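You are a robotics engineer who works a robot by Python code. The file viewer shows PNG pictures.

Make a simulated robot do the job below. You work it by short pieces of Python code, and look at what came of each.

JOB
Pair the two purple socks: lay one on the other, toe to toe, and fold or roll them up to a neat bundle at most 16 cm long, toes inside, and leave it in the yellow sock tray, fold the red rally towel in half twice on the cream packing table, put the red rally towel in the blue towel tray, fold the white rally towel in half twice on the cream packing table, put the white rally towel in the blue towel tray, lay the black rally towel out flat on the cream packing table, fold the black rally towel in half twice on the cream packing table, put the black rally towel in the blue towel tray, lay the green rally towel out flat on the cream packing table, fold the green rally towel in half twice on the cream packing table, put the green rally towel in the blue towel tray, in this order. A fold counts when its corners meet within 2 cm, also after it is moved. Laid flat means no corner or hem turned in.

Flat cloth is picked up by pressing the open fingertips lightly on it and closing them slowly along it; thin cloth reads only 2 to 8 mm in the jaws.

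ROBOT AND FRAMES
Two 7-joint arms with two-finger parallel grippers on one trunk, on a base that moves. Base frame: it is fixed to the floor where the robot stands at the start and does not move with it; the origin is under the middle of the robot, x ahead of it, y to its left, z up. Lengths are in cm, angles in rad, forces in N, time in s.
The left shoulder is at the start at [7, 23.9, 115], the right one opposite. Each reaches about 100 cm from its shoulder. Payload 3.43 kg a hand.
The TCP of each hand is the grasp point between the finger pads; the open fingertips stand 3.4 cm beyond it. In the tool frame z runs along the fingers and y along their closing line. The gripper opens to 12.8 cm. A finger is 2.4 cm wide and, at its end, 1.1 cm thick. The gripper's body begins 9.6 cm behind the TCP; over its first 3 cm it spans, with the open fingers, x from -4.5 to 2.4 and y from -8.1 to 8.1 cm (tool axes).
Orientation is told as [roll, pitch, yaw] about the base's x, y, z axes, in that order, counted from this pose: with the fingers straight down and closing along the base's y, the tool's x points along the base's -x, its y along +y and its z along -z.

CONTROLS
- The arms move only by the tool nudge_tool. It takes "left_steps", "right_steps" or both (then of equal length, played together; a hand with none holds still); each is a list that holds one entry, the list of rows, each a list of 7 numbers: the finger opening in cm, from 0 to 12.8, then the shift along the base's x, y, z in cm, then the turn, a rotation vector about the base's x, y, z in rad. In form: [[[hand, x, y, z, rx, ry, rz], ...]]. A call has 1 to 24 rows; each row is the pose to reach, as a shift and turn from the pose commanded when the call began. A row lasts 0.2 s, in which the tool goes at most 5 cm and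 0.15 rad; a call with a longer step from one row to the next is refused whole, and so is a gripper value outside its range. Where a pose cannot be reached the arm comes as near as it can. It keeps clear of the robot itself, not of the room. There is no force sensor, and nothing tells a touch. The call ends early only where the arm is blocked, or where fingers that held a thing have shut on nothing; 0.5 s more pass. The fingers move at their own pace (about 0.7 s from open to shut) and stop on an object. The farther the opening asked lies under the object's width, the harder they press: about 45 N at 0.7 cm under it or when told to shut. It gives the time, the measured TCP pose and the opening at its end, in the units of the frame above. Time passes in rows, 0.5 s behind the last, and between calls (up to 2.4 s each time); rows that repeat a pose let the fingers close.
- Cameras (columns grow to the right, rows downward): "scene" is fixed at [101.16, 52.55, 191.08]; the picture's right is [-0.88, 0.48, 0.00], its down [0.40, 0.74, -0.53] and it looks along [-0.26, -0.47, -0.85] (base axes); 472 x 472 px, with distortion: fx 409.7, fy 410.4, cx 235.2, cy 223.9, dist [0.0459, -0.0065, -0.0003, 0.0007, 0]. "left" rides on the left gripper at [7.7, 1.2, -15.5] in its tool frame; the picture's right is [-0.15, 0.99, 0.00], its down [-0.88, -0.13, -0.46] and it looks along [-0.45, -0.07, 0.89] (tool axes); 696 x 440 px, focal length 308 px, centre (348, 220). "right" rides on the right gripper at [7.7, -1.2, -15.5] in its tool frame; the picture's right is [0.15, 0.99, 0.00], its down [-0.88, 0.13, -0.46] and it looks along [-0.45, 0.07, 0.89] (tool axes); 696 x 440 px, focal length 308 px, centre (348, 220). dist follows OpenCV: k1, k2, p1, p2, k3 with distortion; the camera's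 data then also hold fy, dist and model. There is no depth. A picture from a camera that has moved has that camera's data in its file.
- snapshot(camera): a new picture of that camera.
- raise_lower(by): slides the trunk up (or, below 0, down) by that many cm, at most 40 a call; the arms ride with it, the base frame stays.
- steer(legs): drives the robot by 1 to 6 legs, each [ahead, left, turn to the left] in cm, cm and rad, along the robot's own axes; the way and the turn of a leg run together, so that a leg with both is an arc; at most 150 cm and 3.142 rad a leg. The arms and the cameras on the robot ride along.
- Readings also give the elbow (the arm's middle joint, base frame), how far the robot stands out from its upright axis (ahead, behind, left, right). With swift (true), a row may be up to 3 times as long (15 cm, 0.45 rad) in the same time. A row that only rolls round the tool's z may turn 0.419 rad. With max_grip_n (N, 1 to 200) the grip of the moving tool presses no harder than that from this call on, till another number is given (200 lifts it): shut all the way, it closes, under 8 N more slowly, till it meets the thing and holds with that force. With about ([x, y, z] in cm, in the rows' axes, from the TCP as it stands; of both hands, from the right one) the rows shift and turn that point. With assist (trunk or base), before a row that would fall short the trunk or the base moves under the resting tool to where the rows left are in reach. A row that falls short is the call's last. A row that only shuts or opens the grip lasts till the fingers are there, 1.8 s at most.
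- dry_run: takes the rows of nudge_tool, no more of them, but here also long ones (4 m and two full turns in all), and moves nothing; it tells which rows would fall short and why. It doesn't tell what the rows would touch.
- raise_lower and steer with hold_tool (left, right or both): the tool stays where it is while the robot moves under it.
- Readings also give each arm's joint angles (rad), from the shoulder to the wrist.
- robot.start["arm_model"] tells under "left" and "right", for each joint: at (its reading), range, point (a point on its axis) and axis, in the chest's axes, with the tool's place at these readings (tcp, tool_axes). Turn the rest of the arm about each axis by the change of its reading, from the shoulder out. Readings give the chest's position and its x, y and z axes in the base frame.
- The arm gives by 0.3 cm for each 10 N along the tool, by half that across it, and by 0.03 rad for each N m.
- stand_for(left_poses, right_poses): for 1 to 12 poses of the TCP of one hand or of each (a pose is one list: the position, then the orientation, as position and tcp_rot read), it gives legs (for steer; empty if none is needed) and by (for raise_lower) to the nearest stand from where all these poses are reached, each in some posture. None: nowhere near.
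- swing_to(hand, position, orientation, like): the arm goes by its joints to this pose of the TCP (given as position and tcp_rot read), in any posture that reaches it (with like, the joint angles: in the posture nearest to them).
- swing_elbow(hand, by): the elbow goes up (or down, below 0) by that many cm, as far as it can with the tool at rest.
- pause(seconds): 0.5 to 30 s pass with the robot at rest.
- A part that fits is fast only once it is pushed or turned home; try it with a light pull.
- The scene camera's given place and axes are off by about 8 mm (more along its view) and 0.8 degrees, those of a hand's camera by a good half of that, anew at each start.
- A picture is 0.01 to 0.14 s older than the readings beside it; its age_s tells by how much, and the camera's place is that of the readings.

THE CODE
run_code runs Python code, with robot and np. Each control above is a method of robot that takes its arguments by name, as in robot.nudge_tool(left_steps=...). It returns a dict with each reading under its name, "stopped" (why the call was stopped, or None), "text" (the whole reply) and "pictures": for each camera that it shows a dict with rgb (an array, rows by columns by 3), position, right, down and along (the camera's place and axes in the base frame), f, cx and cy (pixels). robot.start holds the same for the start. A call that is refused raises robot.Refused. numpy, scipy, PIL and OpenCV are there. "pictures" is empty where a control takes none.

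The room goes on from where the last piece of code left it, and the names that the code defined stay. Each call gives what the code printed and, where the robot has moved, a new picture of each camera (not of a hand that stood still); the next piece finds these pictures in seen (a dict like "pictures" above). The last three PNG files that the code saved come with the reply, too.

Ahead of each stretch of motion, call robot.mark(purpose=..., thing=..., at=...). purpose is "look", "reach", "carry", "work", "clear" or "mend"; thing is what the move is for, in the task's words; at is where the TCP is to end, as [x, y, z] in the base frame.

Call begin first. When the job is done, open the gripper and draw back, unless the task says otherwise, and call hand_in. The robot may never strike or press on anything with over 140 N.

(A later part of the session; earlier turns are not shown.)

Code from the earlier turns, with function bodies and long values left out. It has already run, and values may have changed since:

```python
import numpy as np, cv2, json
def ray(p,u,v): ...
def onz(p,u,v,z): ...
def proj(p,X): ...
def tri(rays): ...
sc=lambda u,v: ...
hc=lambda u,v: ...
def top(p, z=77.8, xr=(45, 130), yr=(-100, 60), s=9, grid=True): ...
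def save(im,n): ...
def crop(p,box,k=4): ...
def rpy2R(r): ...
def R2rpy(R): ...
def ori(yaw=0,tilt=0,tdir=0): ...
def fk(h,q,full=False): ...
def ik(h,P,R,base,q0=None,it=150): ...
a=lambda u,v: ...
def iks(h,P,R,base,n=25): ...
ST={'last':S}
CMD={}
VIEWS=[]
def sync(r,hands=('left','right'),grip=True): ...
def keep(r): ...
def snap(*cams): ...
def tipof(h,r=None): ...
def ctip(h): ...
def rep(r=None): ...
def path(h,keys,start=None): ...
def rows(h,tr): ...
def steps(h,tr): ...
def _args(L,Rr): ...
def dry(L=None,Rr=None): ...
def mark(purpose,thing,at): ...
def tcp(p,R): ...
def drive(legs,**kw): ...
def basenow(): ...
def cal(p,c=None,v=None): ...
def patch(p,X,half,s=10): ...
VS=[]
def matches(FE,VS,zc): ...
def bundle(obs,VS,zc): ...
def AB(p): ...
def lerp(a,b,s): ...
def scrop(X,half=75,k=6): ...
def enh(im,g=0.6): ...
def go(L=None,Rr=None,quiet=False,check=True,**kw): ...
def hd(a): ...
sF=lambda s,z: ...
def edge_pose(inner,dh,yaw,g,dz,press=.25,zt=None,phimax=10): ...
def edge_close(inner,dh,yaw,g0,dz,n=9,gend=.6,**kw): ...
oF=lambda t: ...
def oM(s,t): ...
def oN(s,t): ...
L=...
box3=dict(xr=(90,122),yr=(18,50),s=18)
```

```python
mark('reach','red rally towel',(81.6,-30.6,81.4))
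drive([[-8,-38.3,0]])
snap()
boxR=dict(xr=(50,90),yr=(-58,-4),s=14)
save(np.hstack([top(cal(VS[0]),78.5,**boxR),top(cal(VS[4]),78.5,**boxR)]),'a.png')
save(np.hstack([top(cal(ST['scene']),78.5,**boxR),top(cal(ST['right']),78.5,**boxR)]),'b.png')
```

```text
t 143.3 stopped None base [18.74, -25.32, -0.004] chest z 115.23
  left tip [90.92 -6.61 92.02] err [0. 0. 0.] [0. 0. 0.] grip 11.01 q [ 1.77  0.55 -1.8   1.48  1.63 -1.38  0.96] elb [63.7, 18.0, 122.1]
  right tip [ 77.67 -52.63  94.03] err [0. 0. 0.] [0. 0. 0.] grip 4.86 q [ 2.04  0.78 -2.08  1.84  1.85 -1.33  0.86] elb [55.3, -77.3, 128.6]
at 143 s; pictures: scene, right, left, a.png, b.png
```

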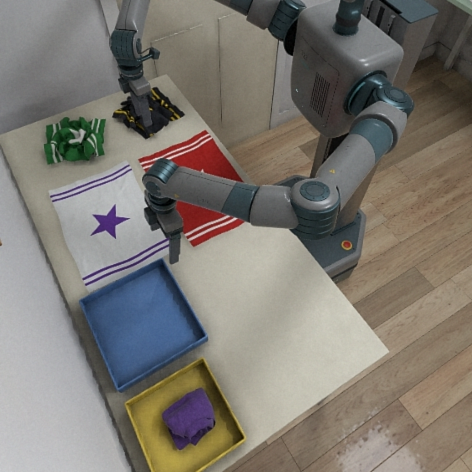

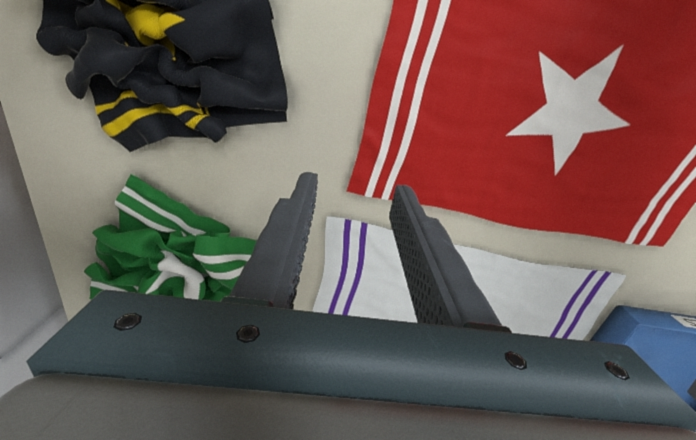

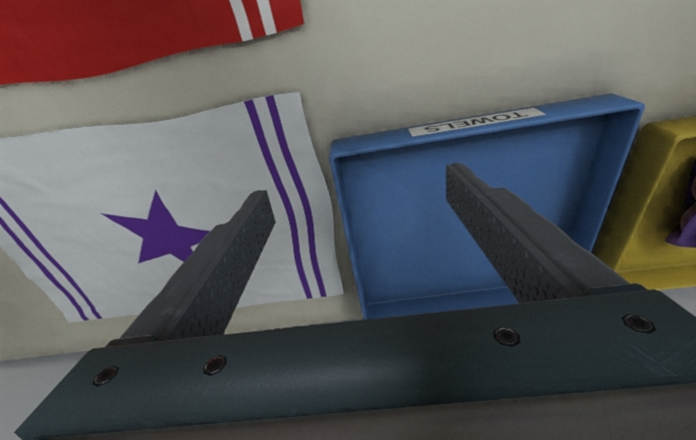

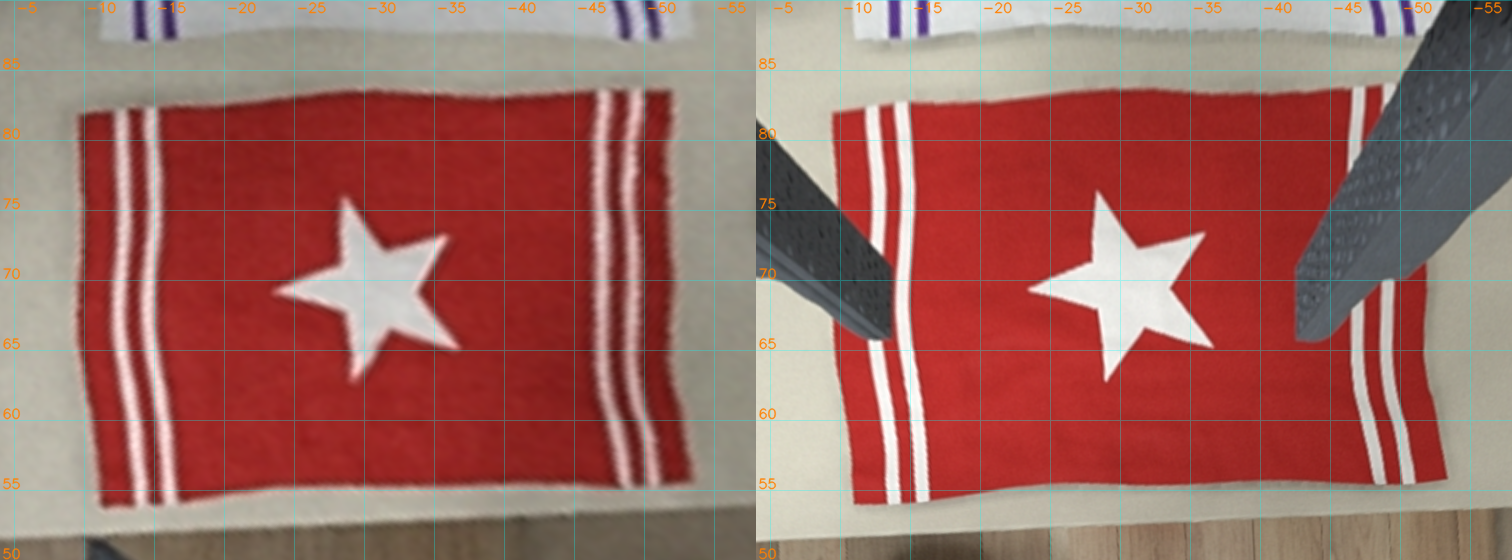

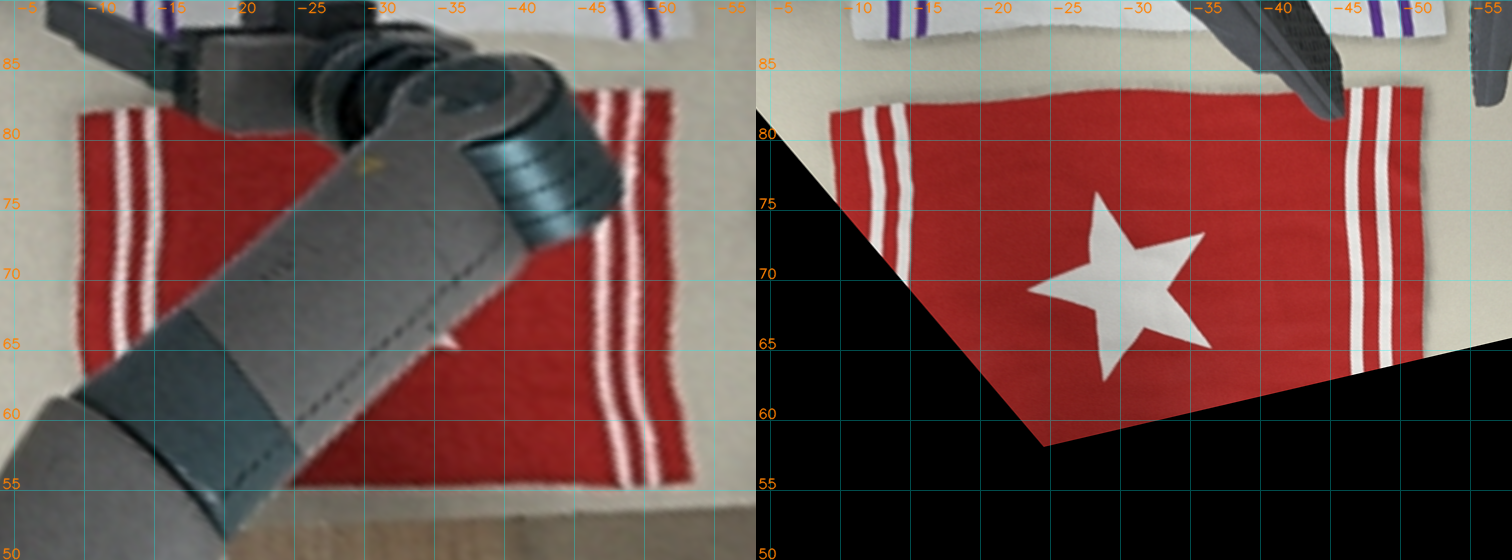

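```python
pn=np.array([57.5,-32.2]);pf=np.array([81.5,-30.75])
def flat_pinch(h,p,R,n_app,g0=5.0,via=None,zp=77.9):
    keys=([] if via is None else via)+[(n_app,(*p,81.0),R,g0),(4,(*p,zp+.15),None,None),(7,(*p,zp),None,0.7),(2,(*p,zp-.01),None,0.0),(1,None,None,None)]
    return path(h,keys)
L=flat_pinch('left',pf,ori(3),10);R_=flat_pinch('right',pn,ori(3),10)
mark('reach','red rally towel, middle line',tcp((*pf,78),ori(3)))
go(L,R_,max_grip_n=10)
snap()
save(np.hstack([crop(ST['left'],(220,40,490,310),3),crop(ST['right'],(220,40,490,310),3)]),'a.png')
```

```text
Traceback (most recent call last):
  File "code40", line 8, in <module>
    go(L,R_,max_grip_n=10)
    ~~^^^^^^^^^^^^^^^^^^^^
  File "code19", line 5, in go
    a,b=steps(h,t);assert kw.get('swift') or (a<=5 and b<=.15),(h,a,b)
                          ^^^^^^^^^^^^^^^^^^^^^^^^^^^^^^^^^^^^
AssertionError: ('right', np.float64(5.07), 0.003)
at 143 s; pictures: none, as the robot has not moved
```

```python
L=flat_pinch('left',pf,ori(3),12);R_=flat_pinch('right',pn,ori(3),12)
go(L,R_,max_grip_n=10)
snap()
save(np.hstack([crop(ST['left'],(220,40,490,310),3),crop(ST['right'],(220,40,490,310),3)]),'a.png')
```

```text
!! t: 153.9
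left_position: [81.48, -30.7, 81.6]
left_tcp_rot: [0.002, -0.002, 0.052]
left_grip_width: 0.75
left_joint angles: [1.559, 0.103, -1.826, 1.393, 1.599, -1.316, 1.344]
left_elbow: [68.8, -0.3, 113.9]
right_position: [57.57, -31.95, 81.6]
right_tcp_rot: [0.002, 0.0, 0.056]
right_grip_width: 0.72
right_joint angles: [1.765, 0.314, -2.122, 2.33, 1.354, -1.091, 1.958]
right_elbow: [66.81, -60.0, 121.6]
left joints allow a turn about the tool's z of: [4.189, -1.745]
right joints allow a turn about the tool's z of: [1.047, -5.061]
trunk travel left (down, up): [-63.3, 30.7]
robot x, y, heading: [18.74, -25.33, -0.004]
stands out: [68.0, 30.0, 33.0, 43.0]
chest position: [19.31, -25.29, 115.21]
chest axes: [[1.0, -0.0047, -0.0045], [0.0047, 1.0, 0.0005], [0.0045, -0.0005, 1.0]]
stopped in row 10 (left hand): the held thing left the tool; the commanded pose is now the measured one
t 153.9 stopped stopped in row 10 (left hand): the held thing left the tool; the commanded pose is now the measured one base [18.74, -25.33, -0.004] chest z 115.21
  left tip [ 81.49 -30.69  78.2 ] err [-0.02  0.05  0.31] [ 0.002 -0.002 -0.   ] grip 0.75 q [ 1.56  0.1  -1.83  1.39  1.6  -1.32  1.34] elb [68.8, -0.3, 113.9]
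  right tip [ 57.57 -31.94  78.2 ] err [0.07 0.25 0.31] [0.002 0.    0.004] grip 0.72 q [ 1.76  0.31 -2.12  2.33  1.35 -1.09  1.96] elb [66.81, -60.0, 121.6]
Traceback (most recent call last):
  File "code41", line 3, in <module>
    go(L,R_,max_grip_n=10)
    ~~^^^^^^^^^^^^^^^^^^^^
  File "code19", line 18, in go
    print('!!',r['text']);rep(r);raise RuntimeError('stopped/off: %s %.1f'%(r['stopped'],off))
                                 ^^^^^^^^^^^^^^^^^^^^^^^^^^^^^^^^^^^^^^^^^^^^^^^^^^^^^^^^^^^^^
RuntimeError: stopped/off: stopped in row 10 (left hand): the held thing left the tool; the commanded pose is now the measured one 0.4
at 154 s; pictures: scene, right, left
```

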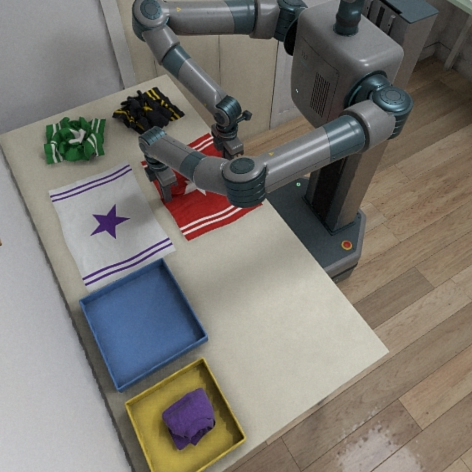

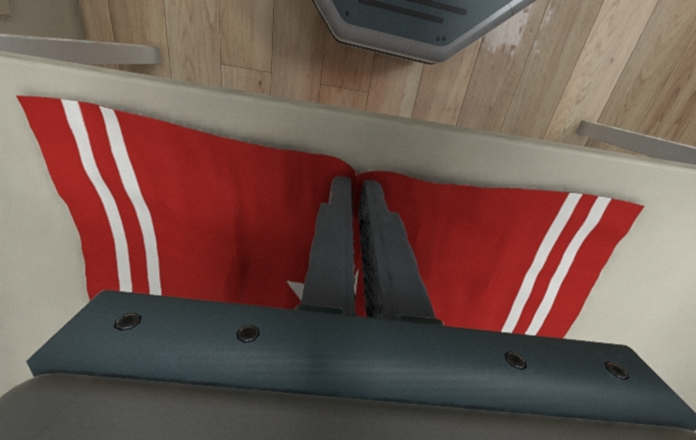

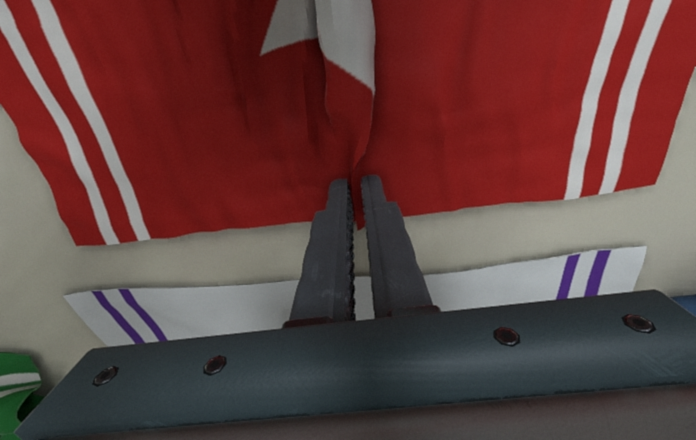

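```python
sync(ST['last'],grip=False)
for h in CMD: CMD[h][2]=.7
go(path('left',[(1,None,None,0)]),path('right',[(1,None,None,0)]),max_grip_n=20)
snap('left','right')
save(np.hstack([crop(ST['left'],(220,40,490,310),3),crop(ST['right'],(220,40,490,310),3)]),'a.png')
if min(ST['last']['left_grip_width'],ST['last']['right_grip_width'])>.12:
    mark('work','red rally towel: first fold',tcp((*(pf+[3,21]),79.5),ori(3)))
    sh=np.array([3.0,0])
    L=path('left',[(4,(*pf,83),None,None),(9,(*(pf+sh),99),ori(3),None)])
    R_=path('right',[(4,(*pn,83),None,None),(9,(*(pn+sh),99),ori(3),None)])
    go(L,R_)
    snap()
    save(scrop((72,-31,88),70,7),'b.png')
```

```text
t 154.7 stopped None base [18.73, -25.33, -0.004] chest z 115.24
  left tip [ 81.49 -30.67  78.19] err [ 0.    0.02 -0.01] [ 0.  0. -0.] grip 0.21 q [ 1.56  0.1  -1.83  1.39  1.6  -1.32  1.34] elb [68.8, -0.3, 113.9]
  right tip [ 57.56 -31.92  78.19] err [-0.01  0.02 -0.01] [-0. -0.  0.] grip 0.24 q [ 1.76  0.31 -2.12  2.33  1.35 -1.09  1.96] elb [66.81, -60.0, 121.6]
t 158.6 stopped None base [18.73, -25.32, -0.004] chest z 115.23
  left tip [ 84.52 -30.67  98.94] err [ 0.02  0.07 -0.06] [ 0.002  0.    -0.   ] grip 0.24 q [ 1.81  0.09 -1.66  1.25  1.81 -1.58  1.22] elb [67.7, -1.0, 125.1]
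  right tip [ 60.52 -32.23  98.96] err [ 0.02 -0.04 -0.04] [0.002 0.    0.004] grip 0.24 q [ 2.12  0.44 -1.85  2.25  1.95 -1.25  1.62] elb [60.2, -64.7, 135.6]
at 160 s; pictures: scene, right, left, a.png, b.png
```

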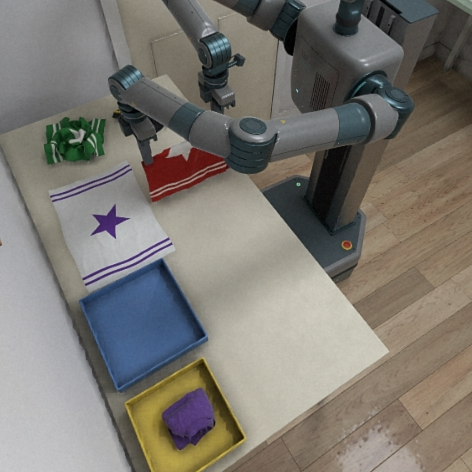

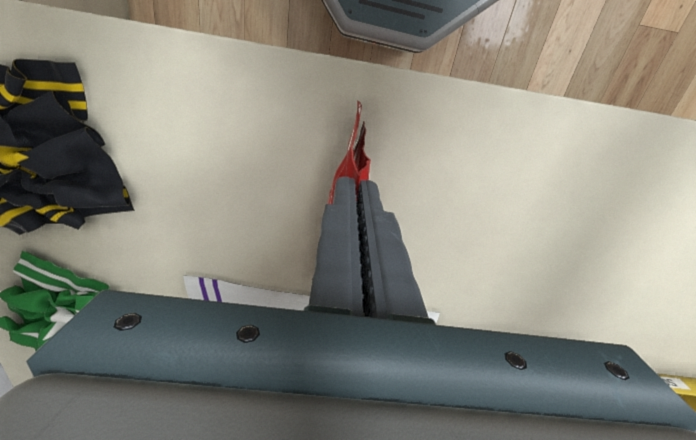

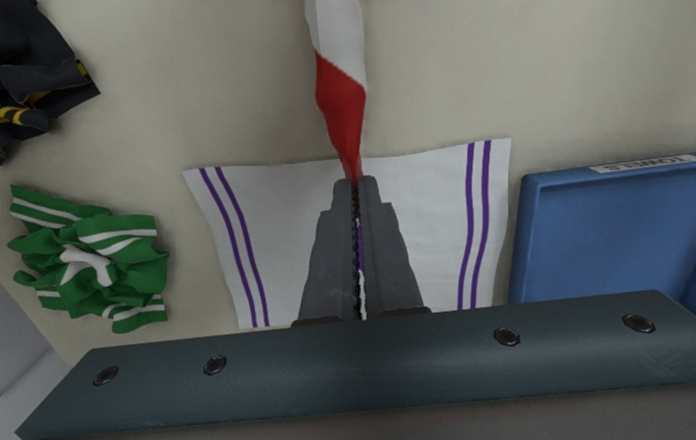

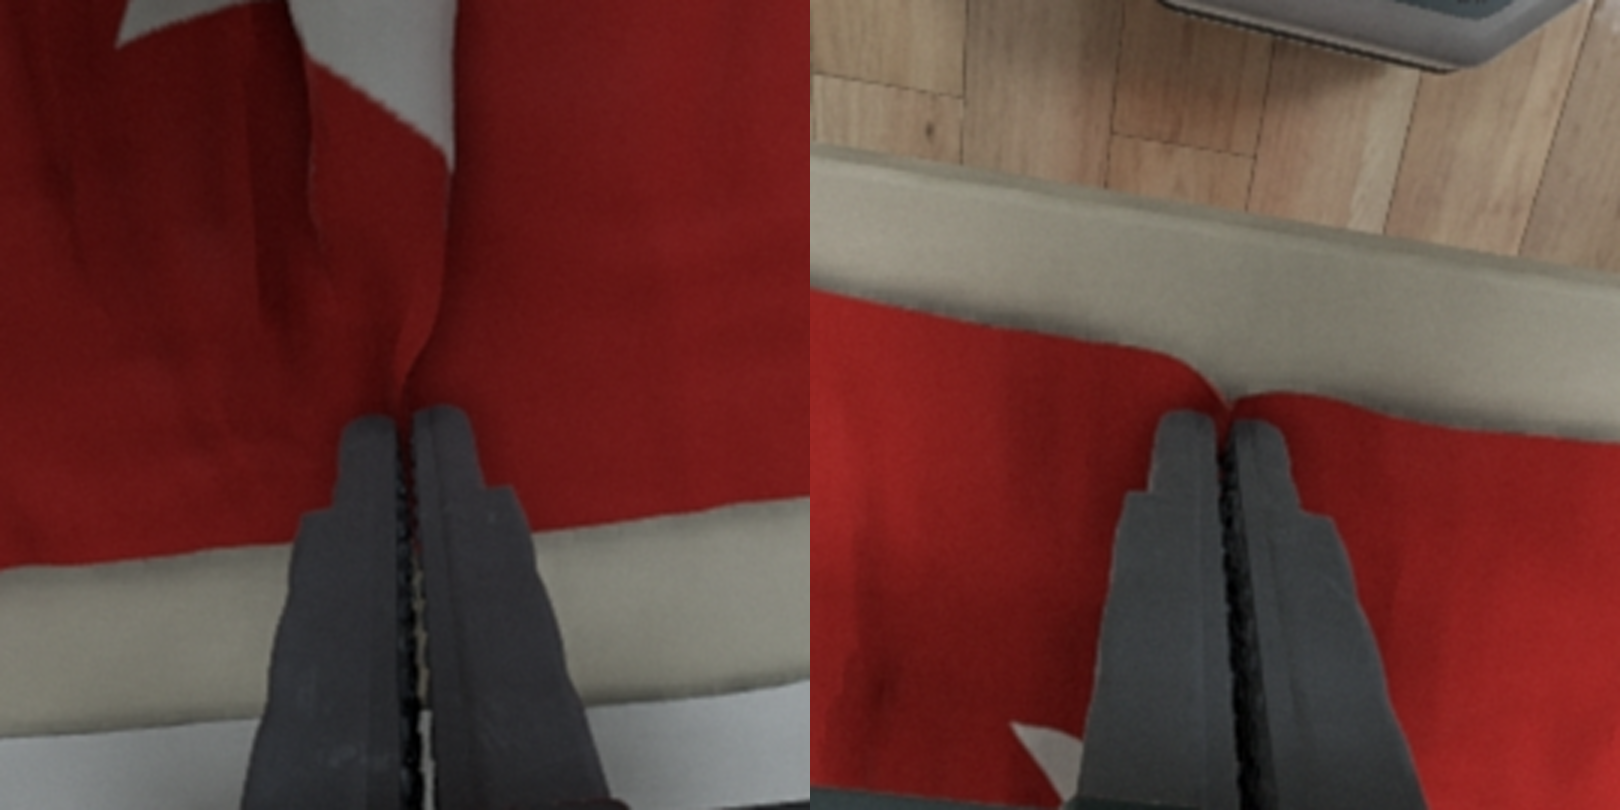

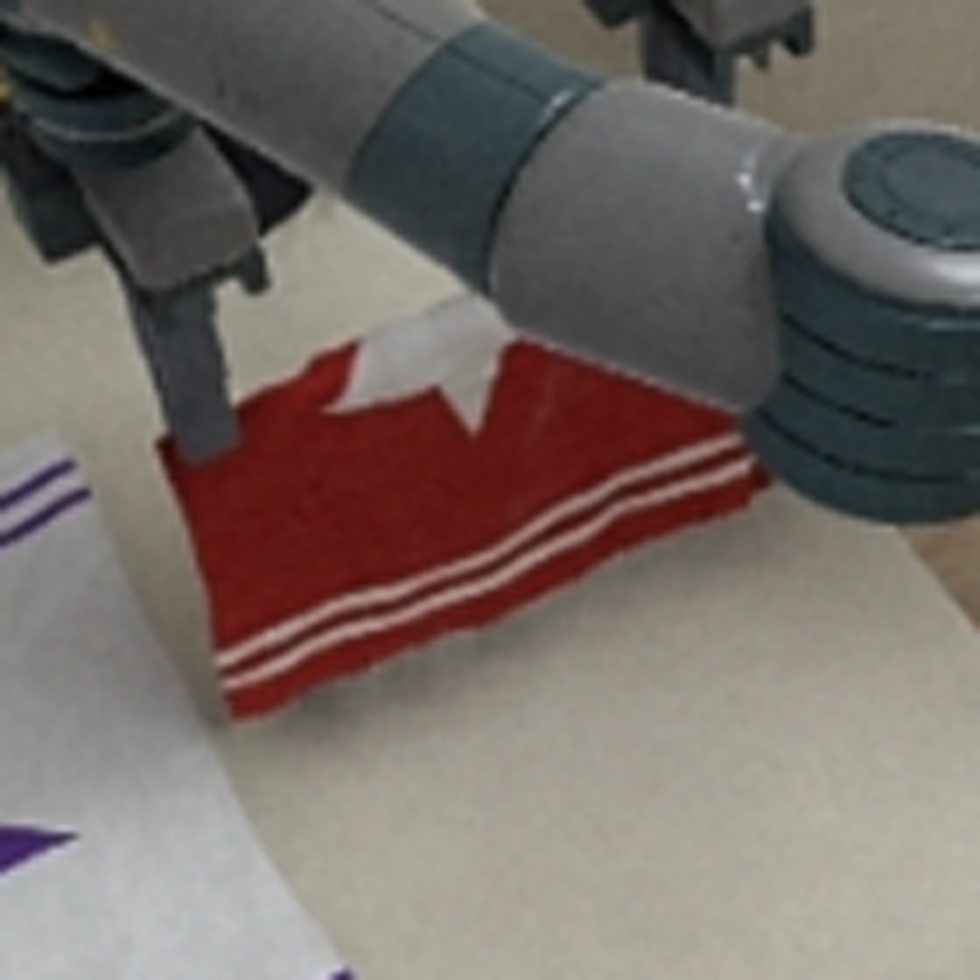

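```python
save(enh(np.hstack([crop(ST['right'],(310,85,400,215),8),crop(ST['left'],(290,0,400,130),8)])),'a.png')
for uv in [(359.3,100.5),(364,122)]:
    print([onz(cal(ST['right']),*uv,z).round(1) for z in (79,80,82,85)])
u,v=proj(cal(ST['scene']),(72,-31,88));u0,v0=int(u)-70,int(v)-70
for uv in [(233,722),(750,503),(771,483),(155,440)]:
    o,d=ray(cal(ST['scene']),u0+uv[0]/7-.43,v0+uv[1]/7-.43)
    print(uv,[(o+d*(y-o[1])/d[1]).round(1) for y in (-30,-31,-32,-33)])
```

```text
[array([ 56.9, -31.8,  79. ]), array([ 56.8, -31.8,  80. ]), array([ 56.6, -31.9,  82. ]), array([ 56.3, -32.1,  85. ])]
[array([ 59.1, -30.7,  79. ]), array([ 59. , -30.8,  80. ]), array([ 58.7, -30.9,  82. ]), array([ 58.2, -31.2,  85. ])]
(233, 722) [array([ 86.8, -30. ,  81. ]), array([ 86.6, -31. ,  79.7]), array([ 86.4, -32. ,  78.3]), array([ 86.2, -33. ,  77. ])]
(750, 503) [array([ 59.2, -30. ,  81. ]), array([ 58.7, -31. ,  79.7]), array([ 58.1, -32. ,  78.4]), array([ 57.6, -33. ,  77. ])]
(771, 483) [array([ 58. , -30. ,  81.9]), array([ 57.4, -31. ,  80.5]), array([ 56.9, -32. ,  79.2]), array([ 56.4, -33. ,  77.9])]
(155, 440) [array([ 86.6, -30. , 100.8]), array([ 86.4, -31. ,  99.7]), array([ 86.2, -32. ,  98.6]), array([ 86.1, -33. ,  97.5])]
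at 160 s; pictures: a.png
```

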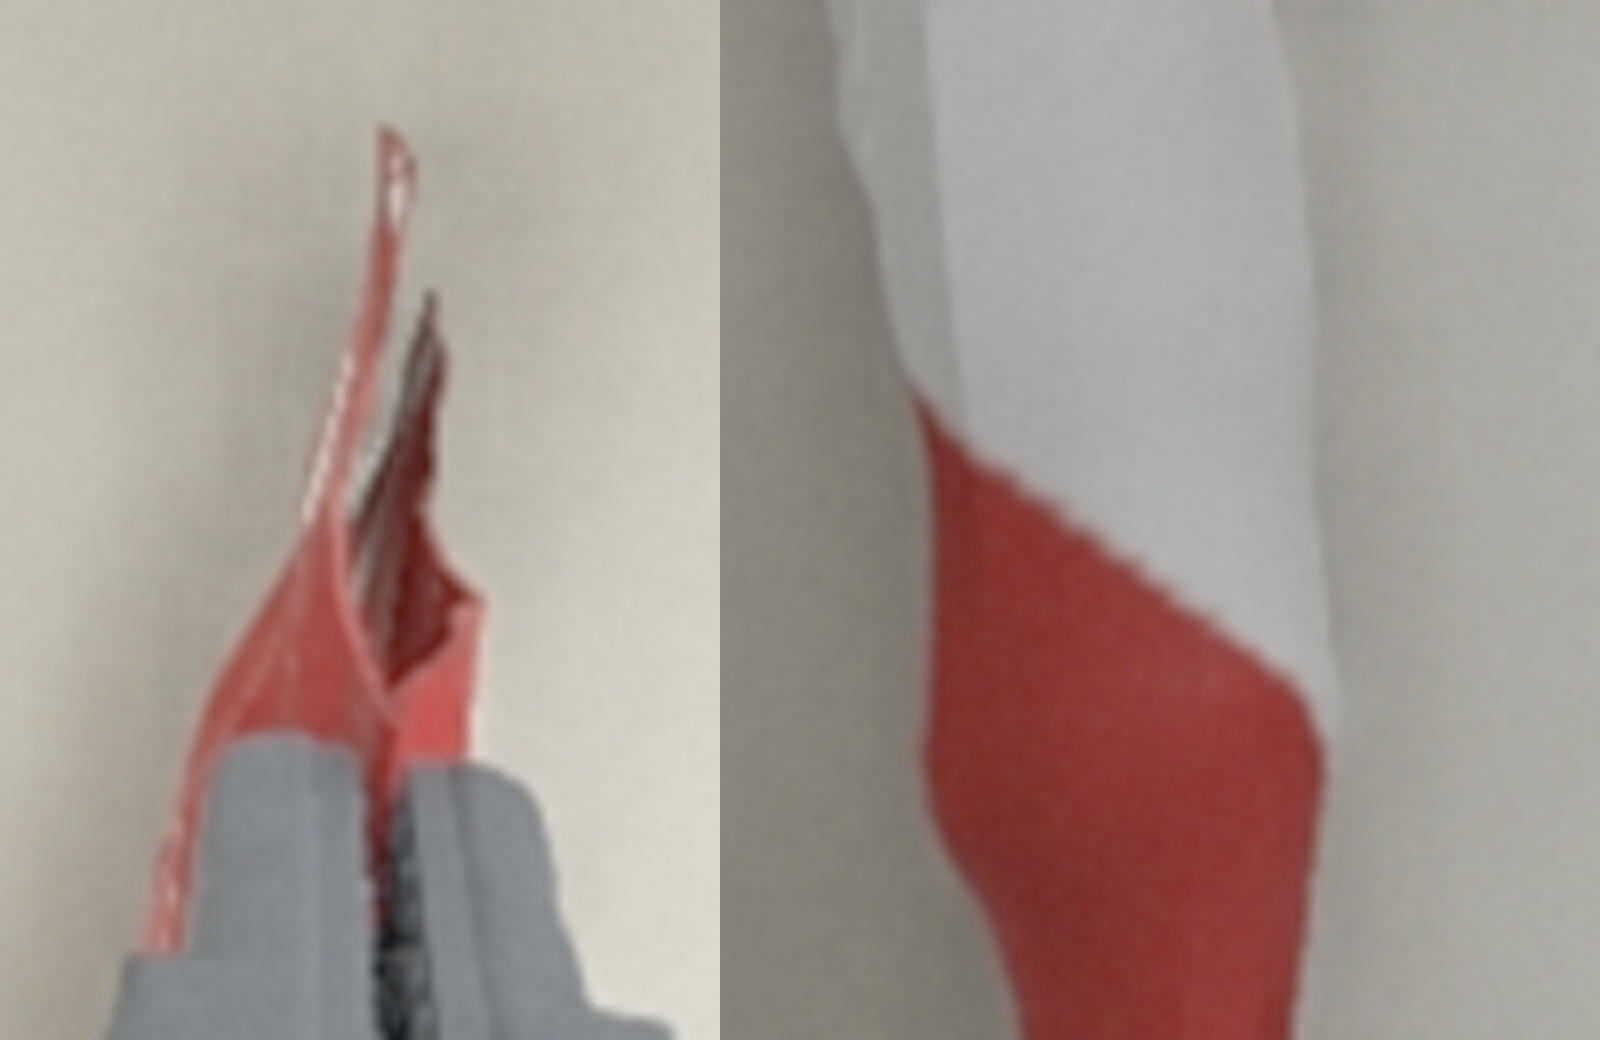

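```python
def both(dk,R=None):
    """same shifts for both hands: dk = [(n,(dx,dy,dz),R)]"""
    return [path(h,[(k[0],ctip(h)+np.array(k[1],float),(k[2] if len(k)>2 else R),None) for k in dk]) for h in ('left','right')]
mark('work','red rally towel: shake the halves even',CMD['left'][0])
L,R_=both([(2,(0,5,2.5)),(2,(0,-1.5,3)),(2,(0,4,2)),(2,(0,1,1)),(4,(0,1,1))])
go(L,R_)
snap()
save(enh(np.hstack([crop(ST['right'],(310,85,400,215),7),cv2.resize(scrop((72,-31,88),70,7),(910,910))])),'a.png')
```

```text
t 162.2 stopped None base [18.73, -25.32, -0.004] chest z 115.21
  left tip [ 84.54 -29.7   99.96] err [ 0.04  0.04 -0.04] [ 0.002  0.    -0.   ] grip 0.24 q [ 1.83  0.11 -1.66  1.27  1.83 -1.59  1.21] elb [67.5, -0.2, 125.8]
  right tip [ 60.48 -31.24  99.91] err [-0.02 -0.05 -0.09] [0.002 0.    0.004] grip 0.24 q [ 2.13  0.42 -1.82  2.23  1.98 -1.27  1.62] elb [60.4, -63.9, 135.9]
at 164 s; pictures: scene, right, left, a.png
```

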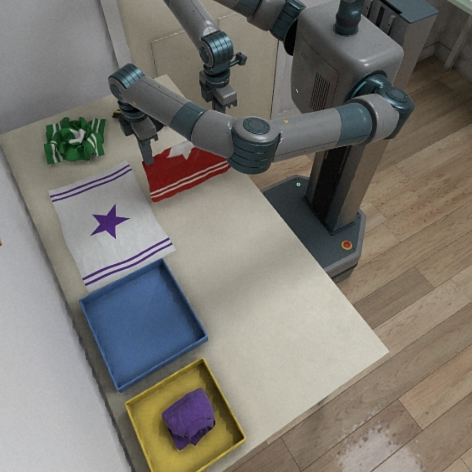

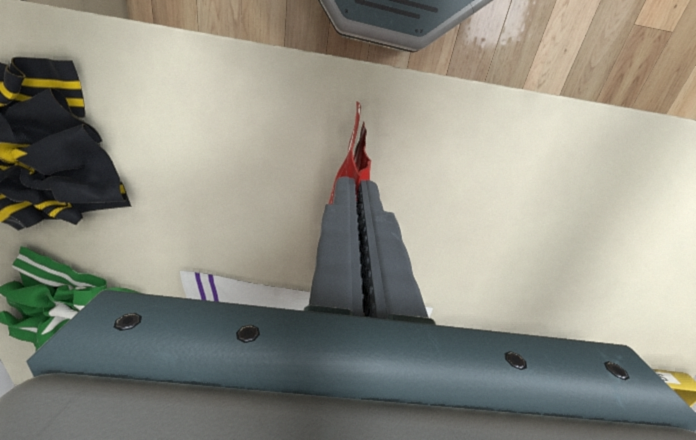

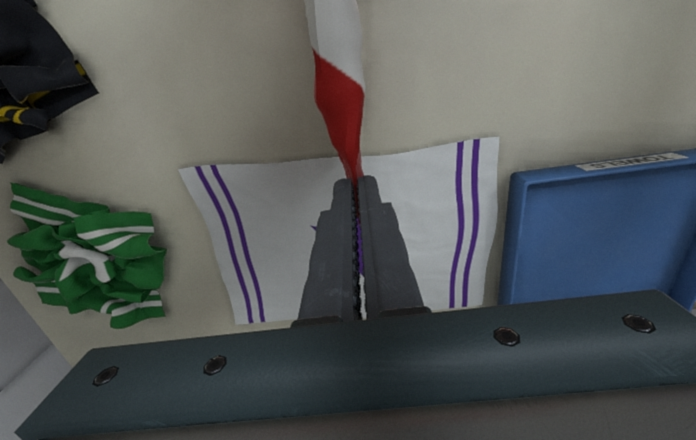

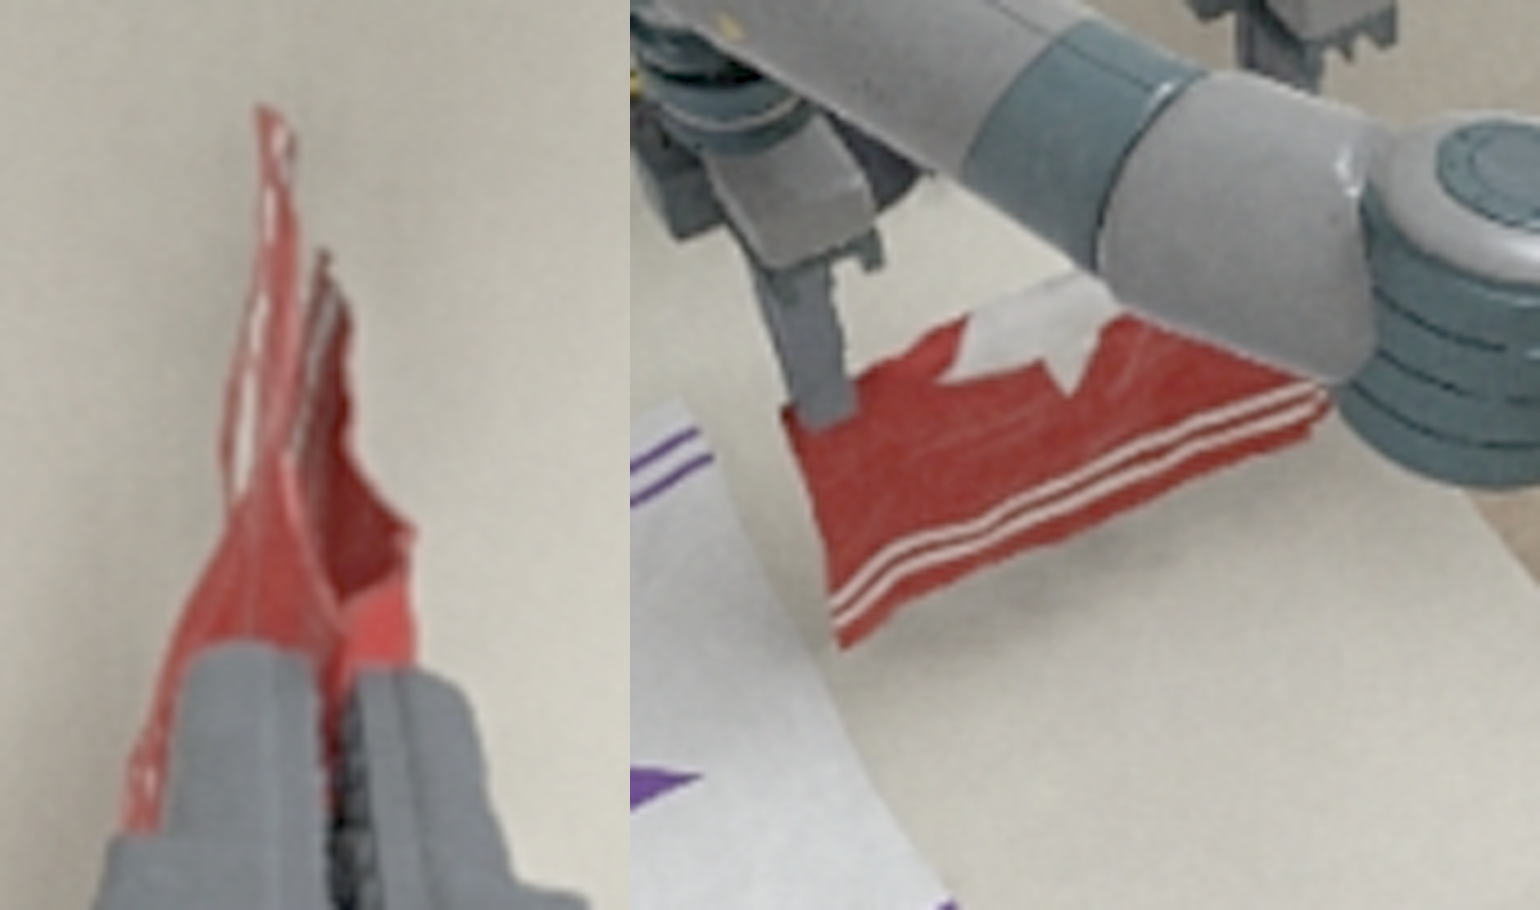

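```python
ux=hd(93.3)
def lay(keys,yaw=3,dirh=93.3):
    out=[]
    for h in ('left','right'):
        p=ctip(h)
        out.append(path(h,[(n,(*(p[:2]+hd(dirh)*s),z),ori(yaw,t,dirh+180),None) for n,s,z,t in keys]))
    return out
L,R_=lay([(3,1.5,97,0),(3,6,94.6,5),(4,12,89,14),(4,18,83,24),(4,22.3,79.6,30)])
mark('work','red rally towel: first fold',tcp(L[-1][0],L[-1][1]))
go(L,R_)
snap()
boxR=dict(xr=(52,94),yr=(-36,4),s=14)
save(np.hstack([top(cal(ST[c]),78.7,**boxR) for c in ('scene','left','right')]),'b.png')
```

```text
Traceback (most recent call last):
  File "code45", line 11, in <module>
    go(L,R_)
    ~~^^^^^^
  File "code19", line 10, in go
    if 'every row is in reach' not in d['text']: raise RuntimeError('dry: '+d['text'])
                                                 ^^^^^^^^^^^^^^^^^^^^^^^^^^^^^^^^^^^^^
RuntimeError: dry: right hand would fall short: row 18 (row 18: joint 2, 6 at its end (1 is at the shoulder); short by 0.5 cm and 0.017 rad; no clear posture reaches the last pose from here; it does with the base 7.1 cm ahead and 7.1 to the left; it does with the tool turned by [0.175, 0.175, -0.087] rad about the base axes; with assist the robot looks for a place from which the rows are in reach)
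at 165 s; pictures: scene
```

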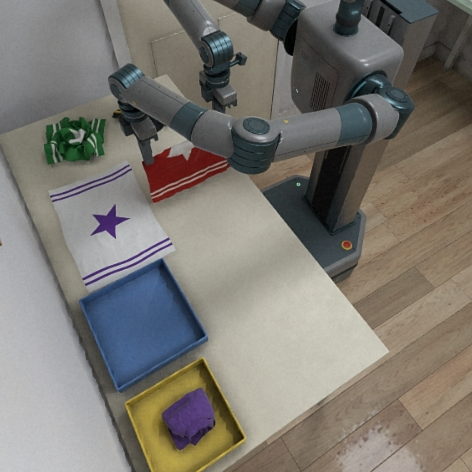

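```python
L,R_=lay([(3,1.5,97,0),(3,6,94.6,4),(4,12,89,10),(4,18,83,16),(4,22,79.5,20)])
go(L,R_)
snap()
boxR=dict(xr=(52,94),yr=(-36,4),s=14)
save(np.hstack([top(cal(ST[c]),78.7,**boxR) for c in ('scene','left','right')]),'b.png')
```

```text
t 170.8 stopped None base [18.73, -25.32, -0.004] chest z 115.32
  left tip [83.26 -7.77 79.41] err [ 0.03  0.01 -0.08] [ 0.002  0.002 -0.001] grip 0.24 q [ 1.46  0.75 -1.68  1.64  1.69 -1.11  0.89] elb [59.4, 25.3, 111.4]
  right tip [59.27 -9.24 79.42] err [ 0.03 -0.01 -0.07] [ 0.002 -0.001 -0.001] grip 0.24 q [ 1.64 -0.36 -1.92  1.55  1.73 -1.54  1.81] elb [64.7, -31.3, 116.9]
at 171 s; pictures: scene, right, left, b.png
```

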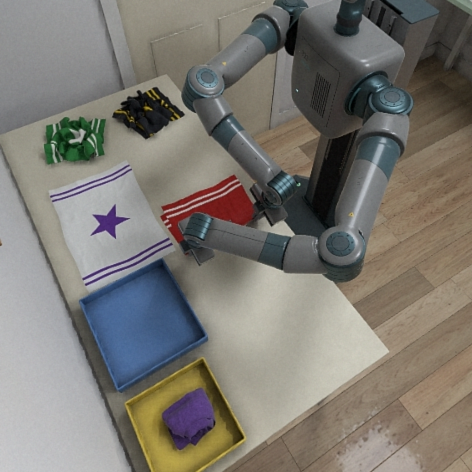

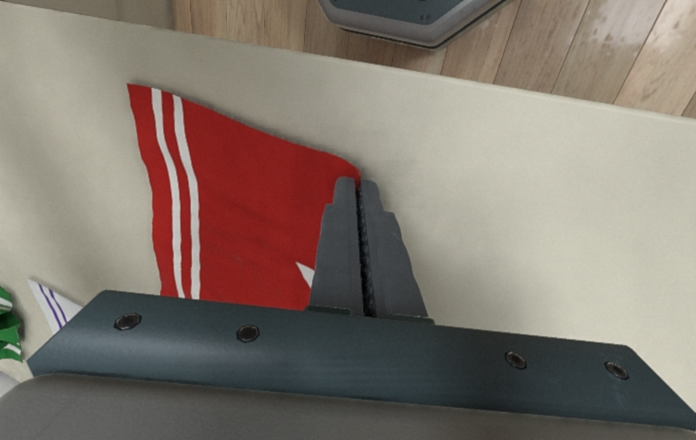

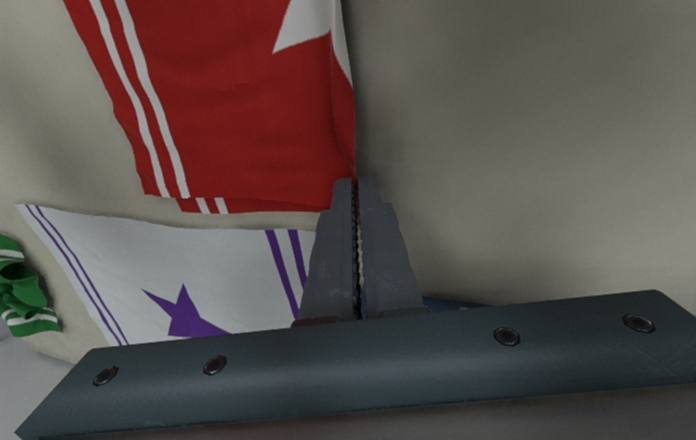

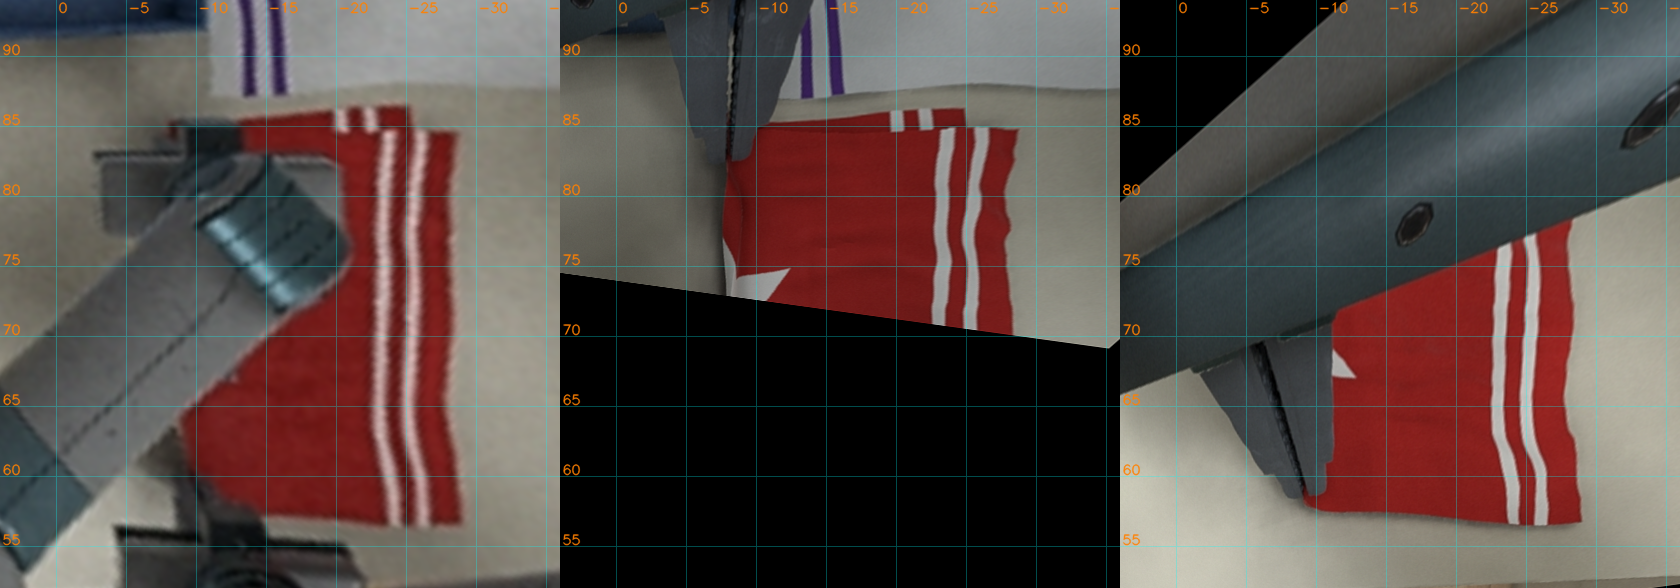

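```python
print([(i,v['cam'],v['t']) for i,v in enumerate(VIEWS)][-24:])
vl=[v for v in VIEWS if v['cam']=='left' and v['t']==154.7][-1];vr=[v for v in VIEWS if v['cam']=='right' and v['t']==154.7][-1]
bx=dict(xr=(50,90),yr=(-58,-4),s=14)
save(np.hstack([top(cal(vl),78.4,**bx),top(cal(vr),78.4,**bx)]),'a.png')
save(enh(np.hstack([crop(ST['left'],(120,0,400,240),3),crop(ST['right'],(120,70,400,310),3)])),'b.png')
```

```text
[(59, 'right', 129.2), (60, 'scene', 129.2), (61, 'left', 129.2), (62, 'right', 129.2), (63, 'scene', 136.7), (64, 'left', 136.7), (65, 'right', 136.7), (66, 'scene', 140.4), (67, 'left', 140.4), (68, 'right', 140.4), (69, 'scene', 143.3), (70, 'left', 143.3), (71, 'right', 143.3), (72, 'left', 154.7), (73, 'right', 154.7), (74, 'scene', 158.6), (75, 'left', 158.6), (76, 'right', 158.6), (77, 'scene', 162.2), (78, 'left', 162.2), (79, 'right', 162.2), (80, 'scene', 170.8), (81, 'left', 170.8), (82, 'right', 170.8)]
at 171 s; pictures: a.png, b.png
```

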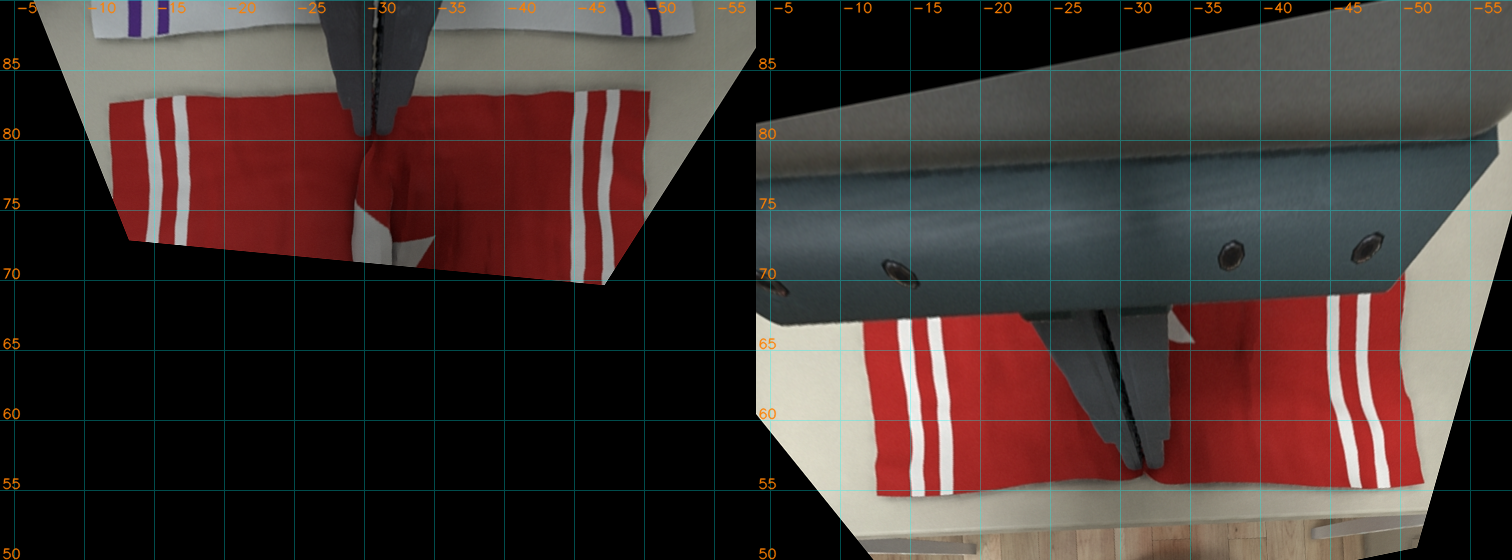

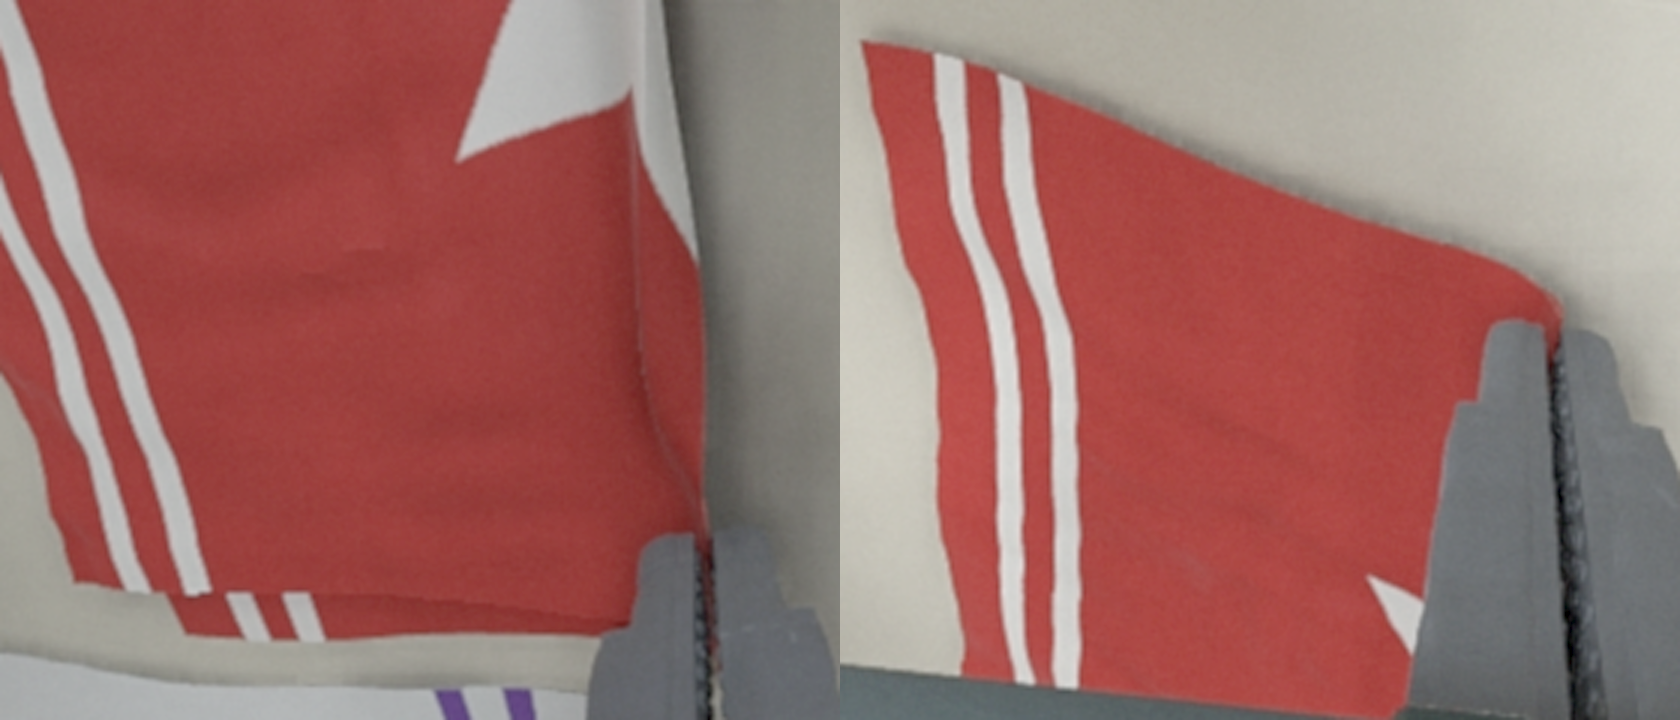

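```python
def rel(h,tgt,yaw):
    p=ctip(h)
    return path(h,[(3,p+[0,.5,.4],None,2.2),(4,p+[-.1,2.6,5],None,3),(9,tgt,ori(yaw),5.0)])
L=rel('left',(83.2,-27.5,86),0);R_=rel('right',(57.6,-27.5,86),0)
mark('mend','red rally towel: upper corners',tcp((83.2,-27.5,78),ori(0)))
go(L,R_)
snap()
save(np.hstack([top(cal(ST[c]),78.5,**boxR) for c in ('scene','left','right')]),'b.png')
```

```text
t 175.9 stopped None base [18.73, -25.33, -0.004] chest z 115.27
  left tip [ 83.23 -27.43  85.99] err [ 0.02  0.07 -0.01] [-0.    -0.002 -0.   ] grip 5.1 q [ 1.65  0.18 -1.75  1.42  1.66 -1.42  1.24] elb [68.6, 3.0, 118.1]
  right tip [ 57.64 -27.58  85.92] err [ 0.04 -0.08 -0.08] [-0.  0. -0.] grip 4.98 q [ 1.74  0.29 -1.81  2.3   1.56 -1.32  1.98] elb [67.1, -58.79, 121.5]
at 176 s; pictures: scene, right, left, b.png
```

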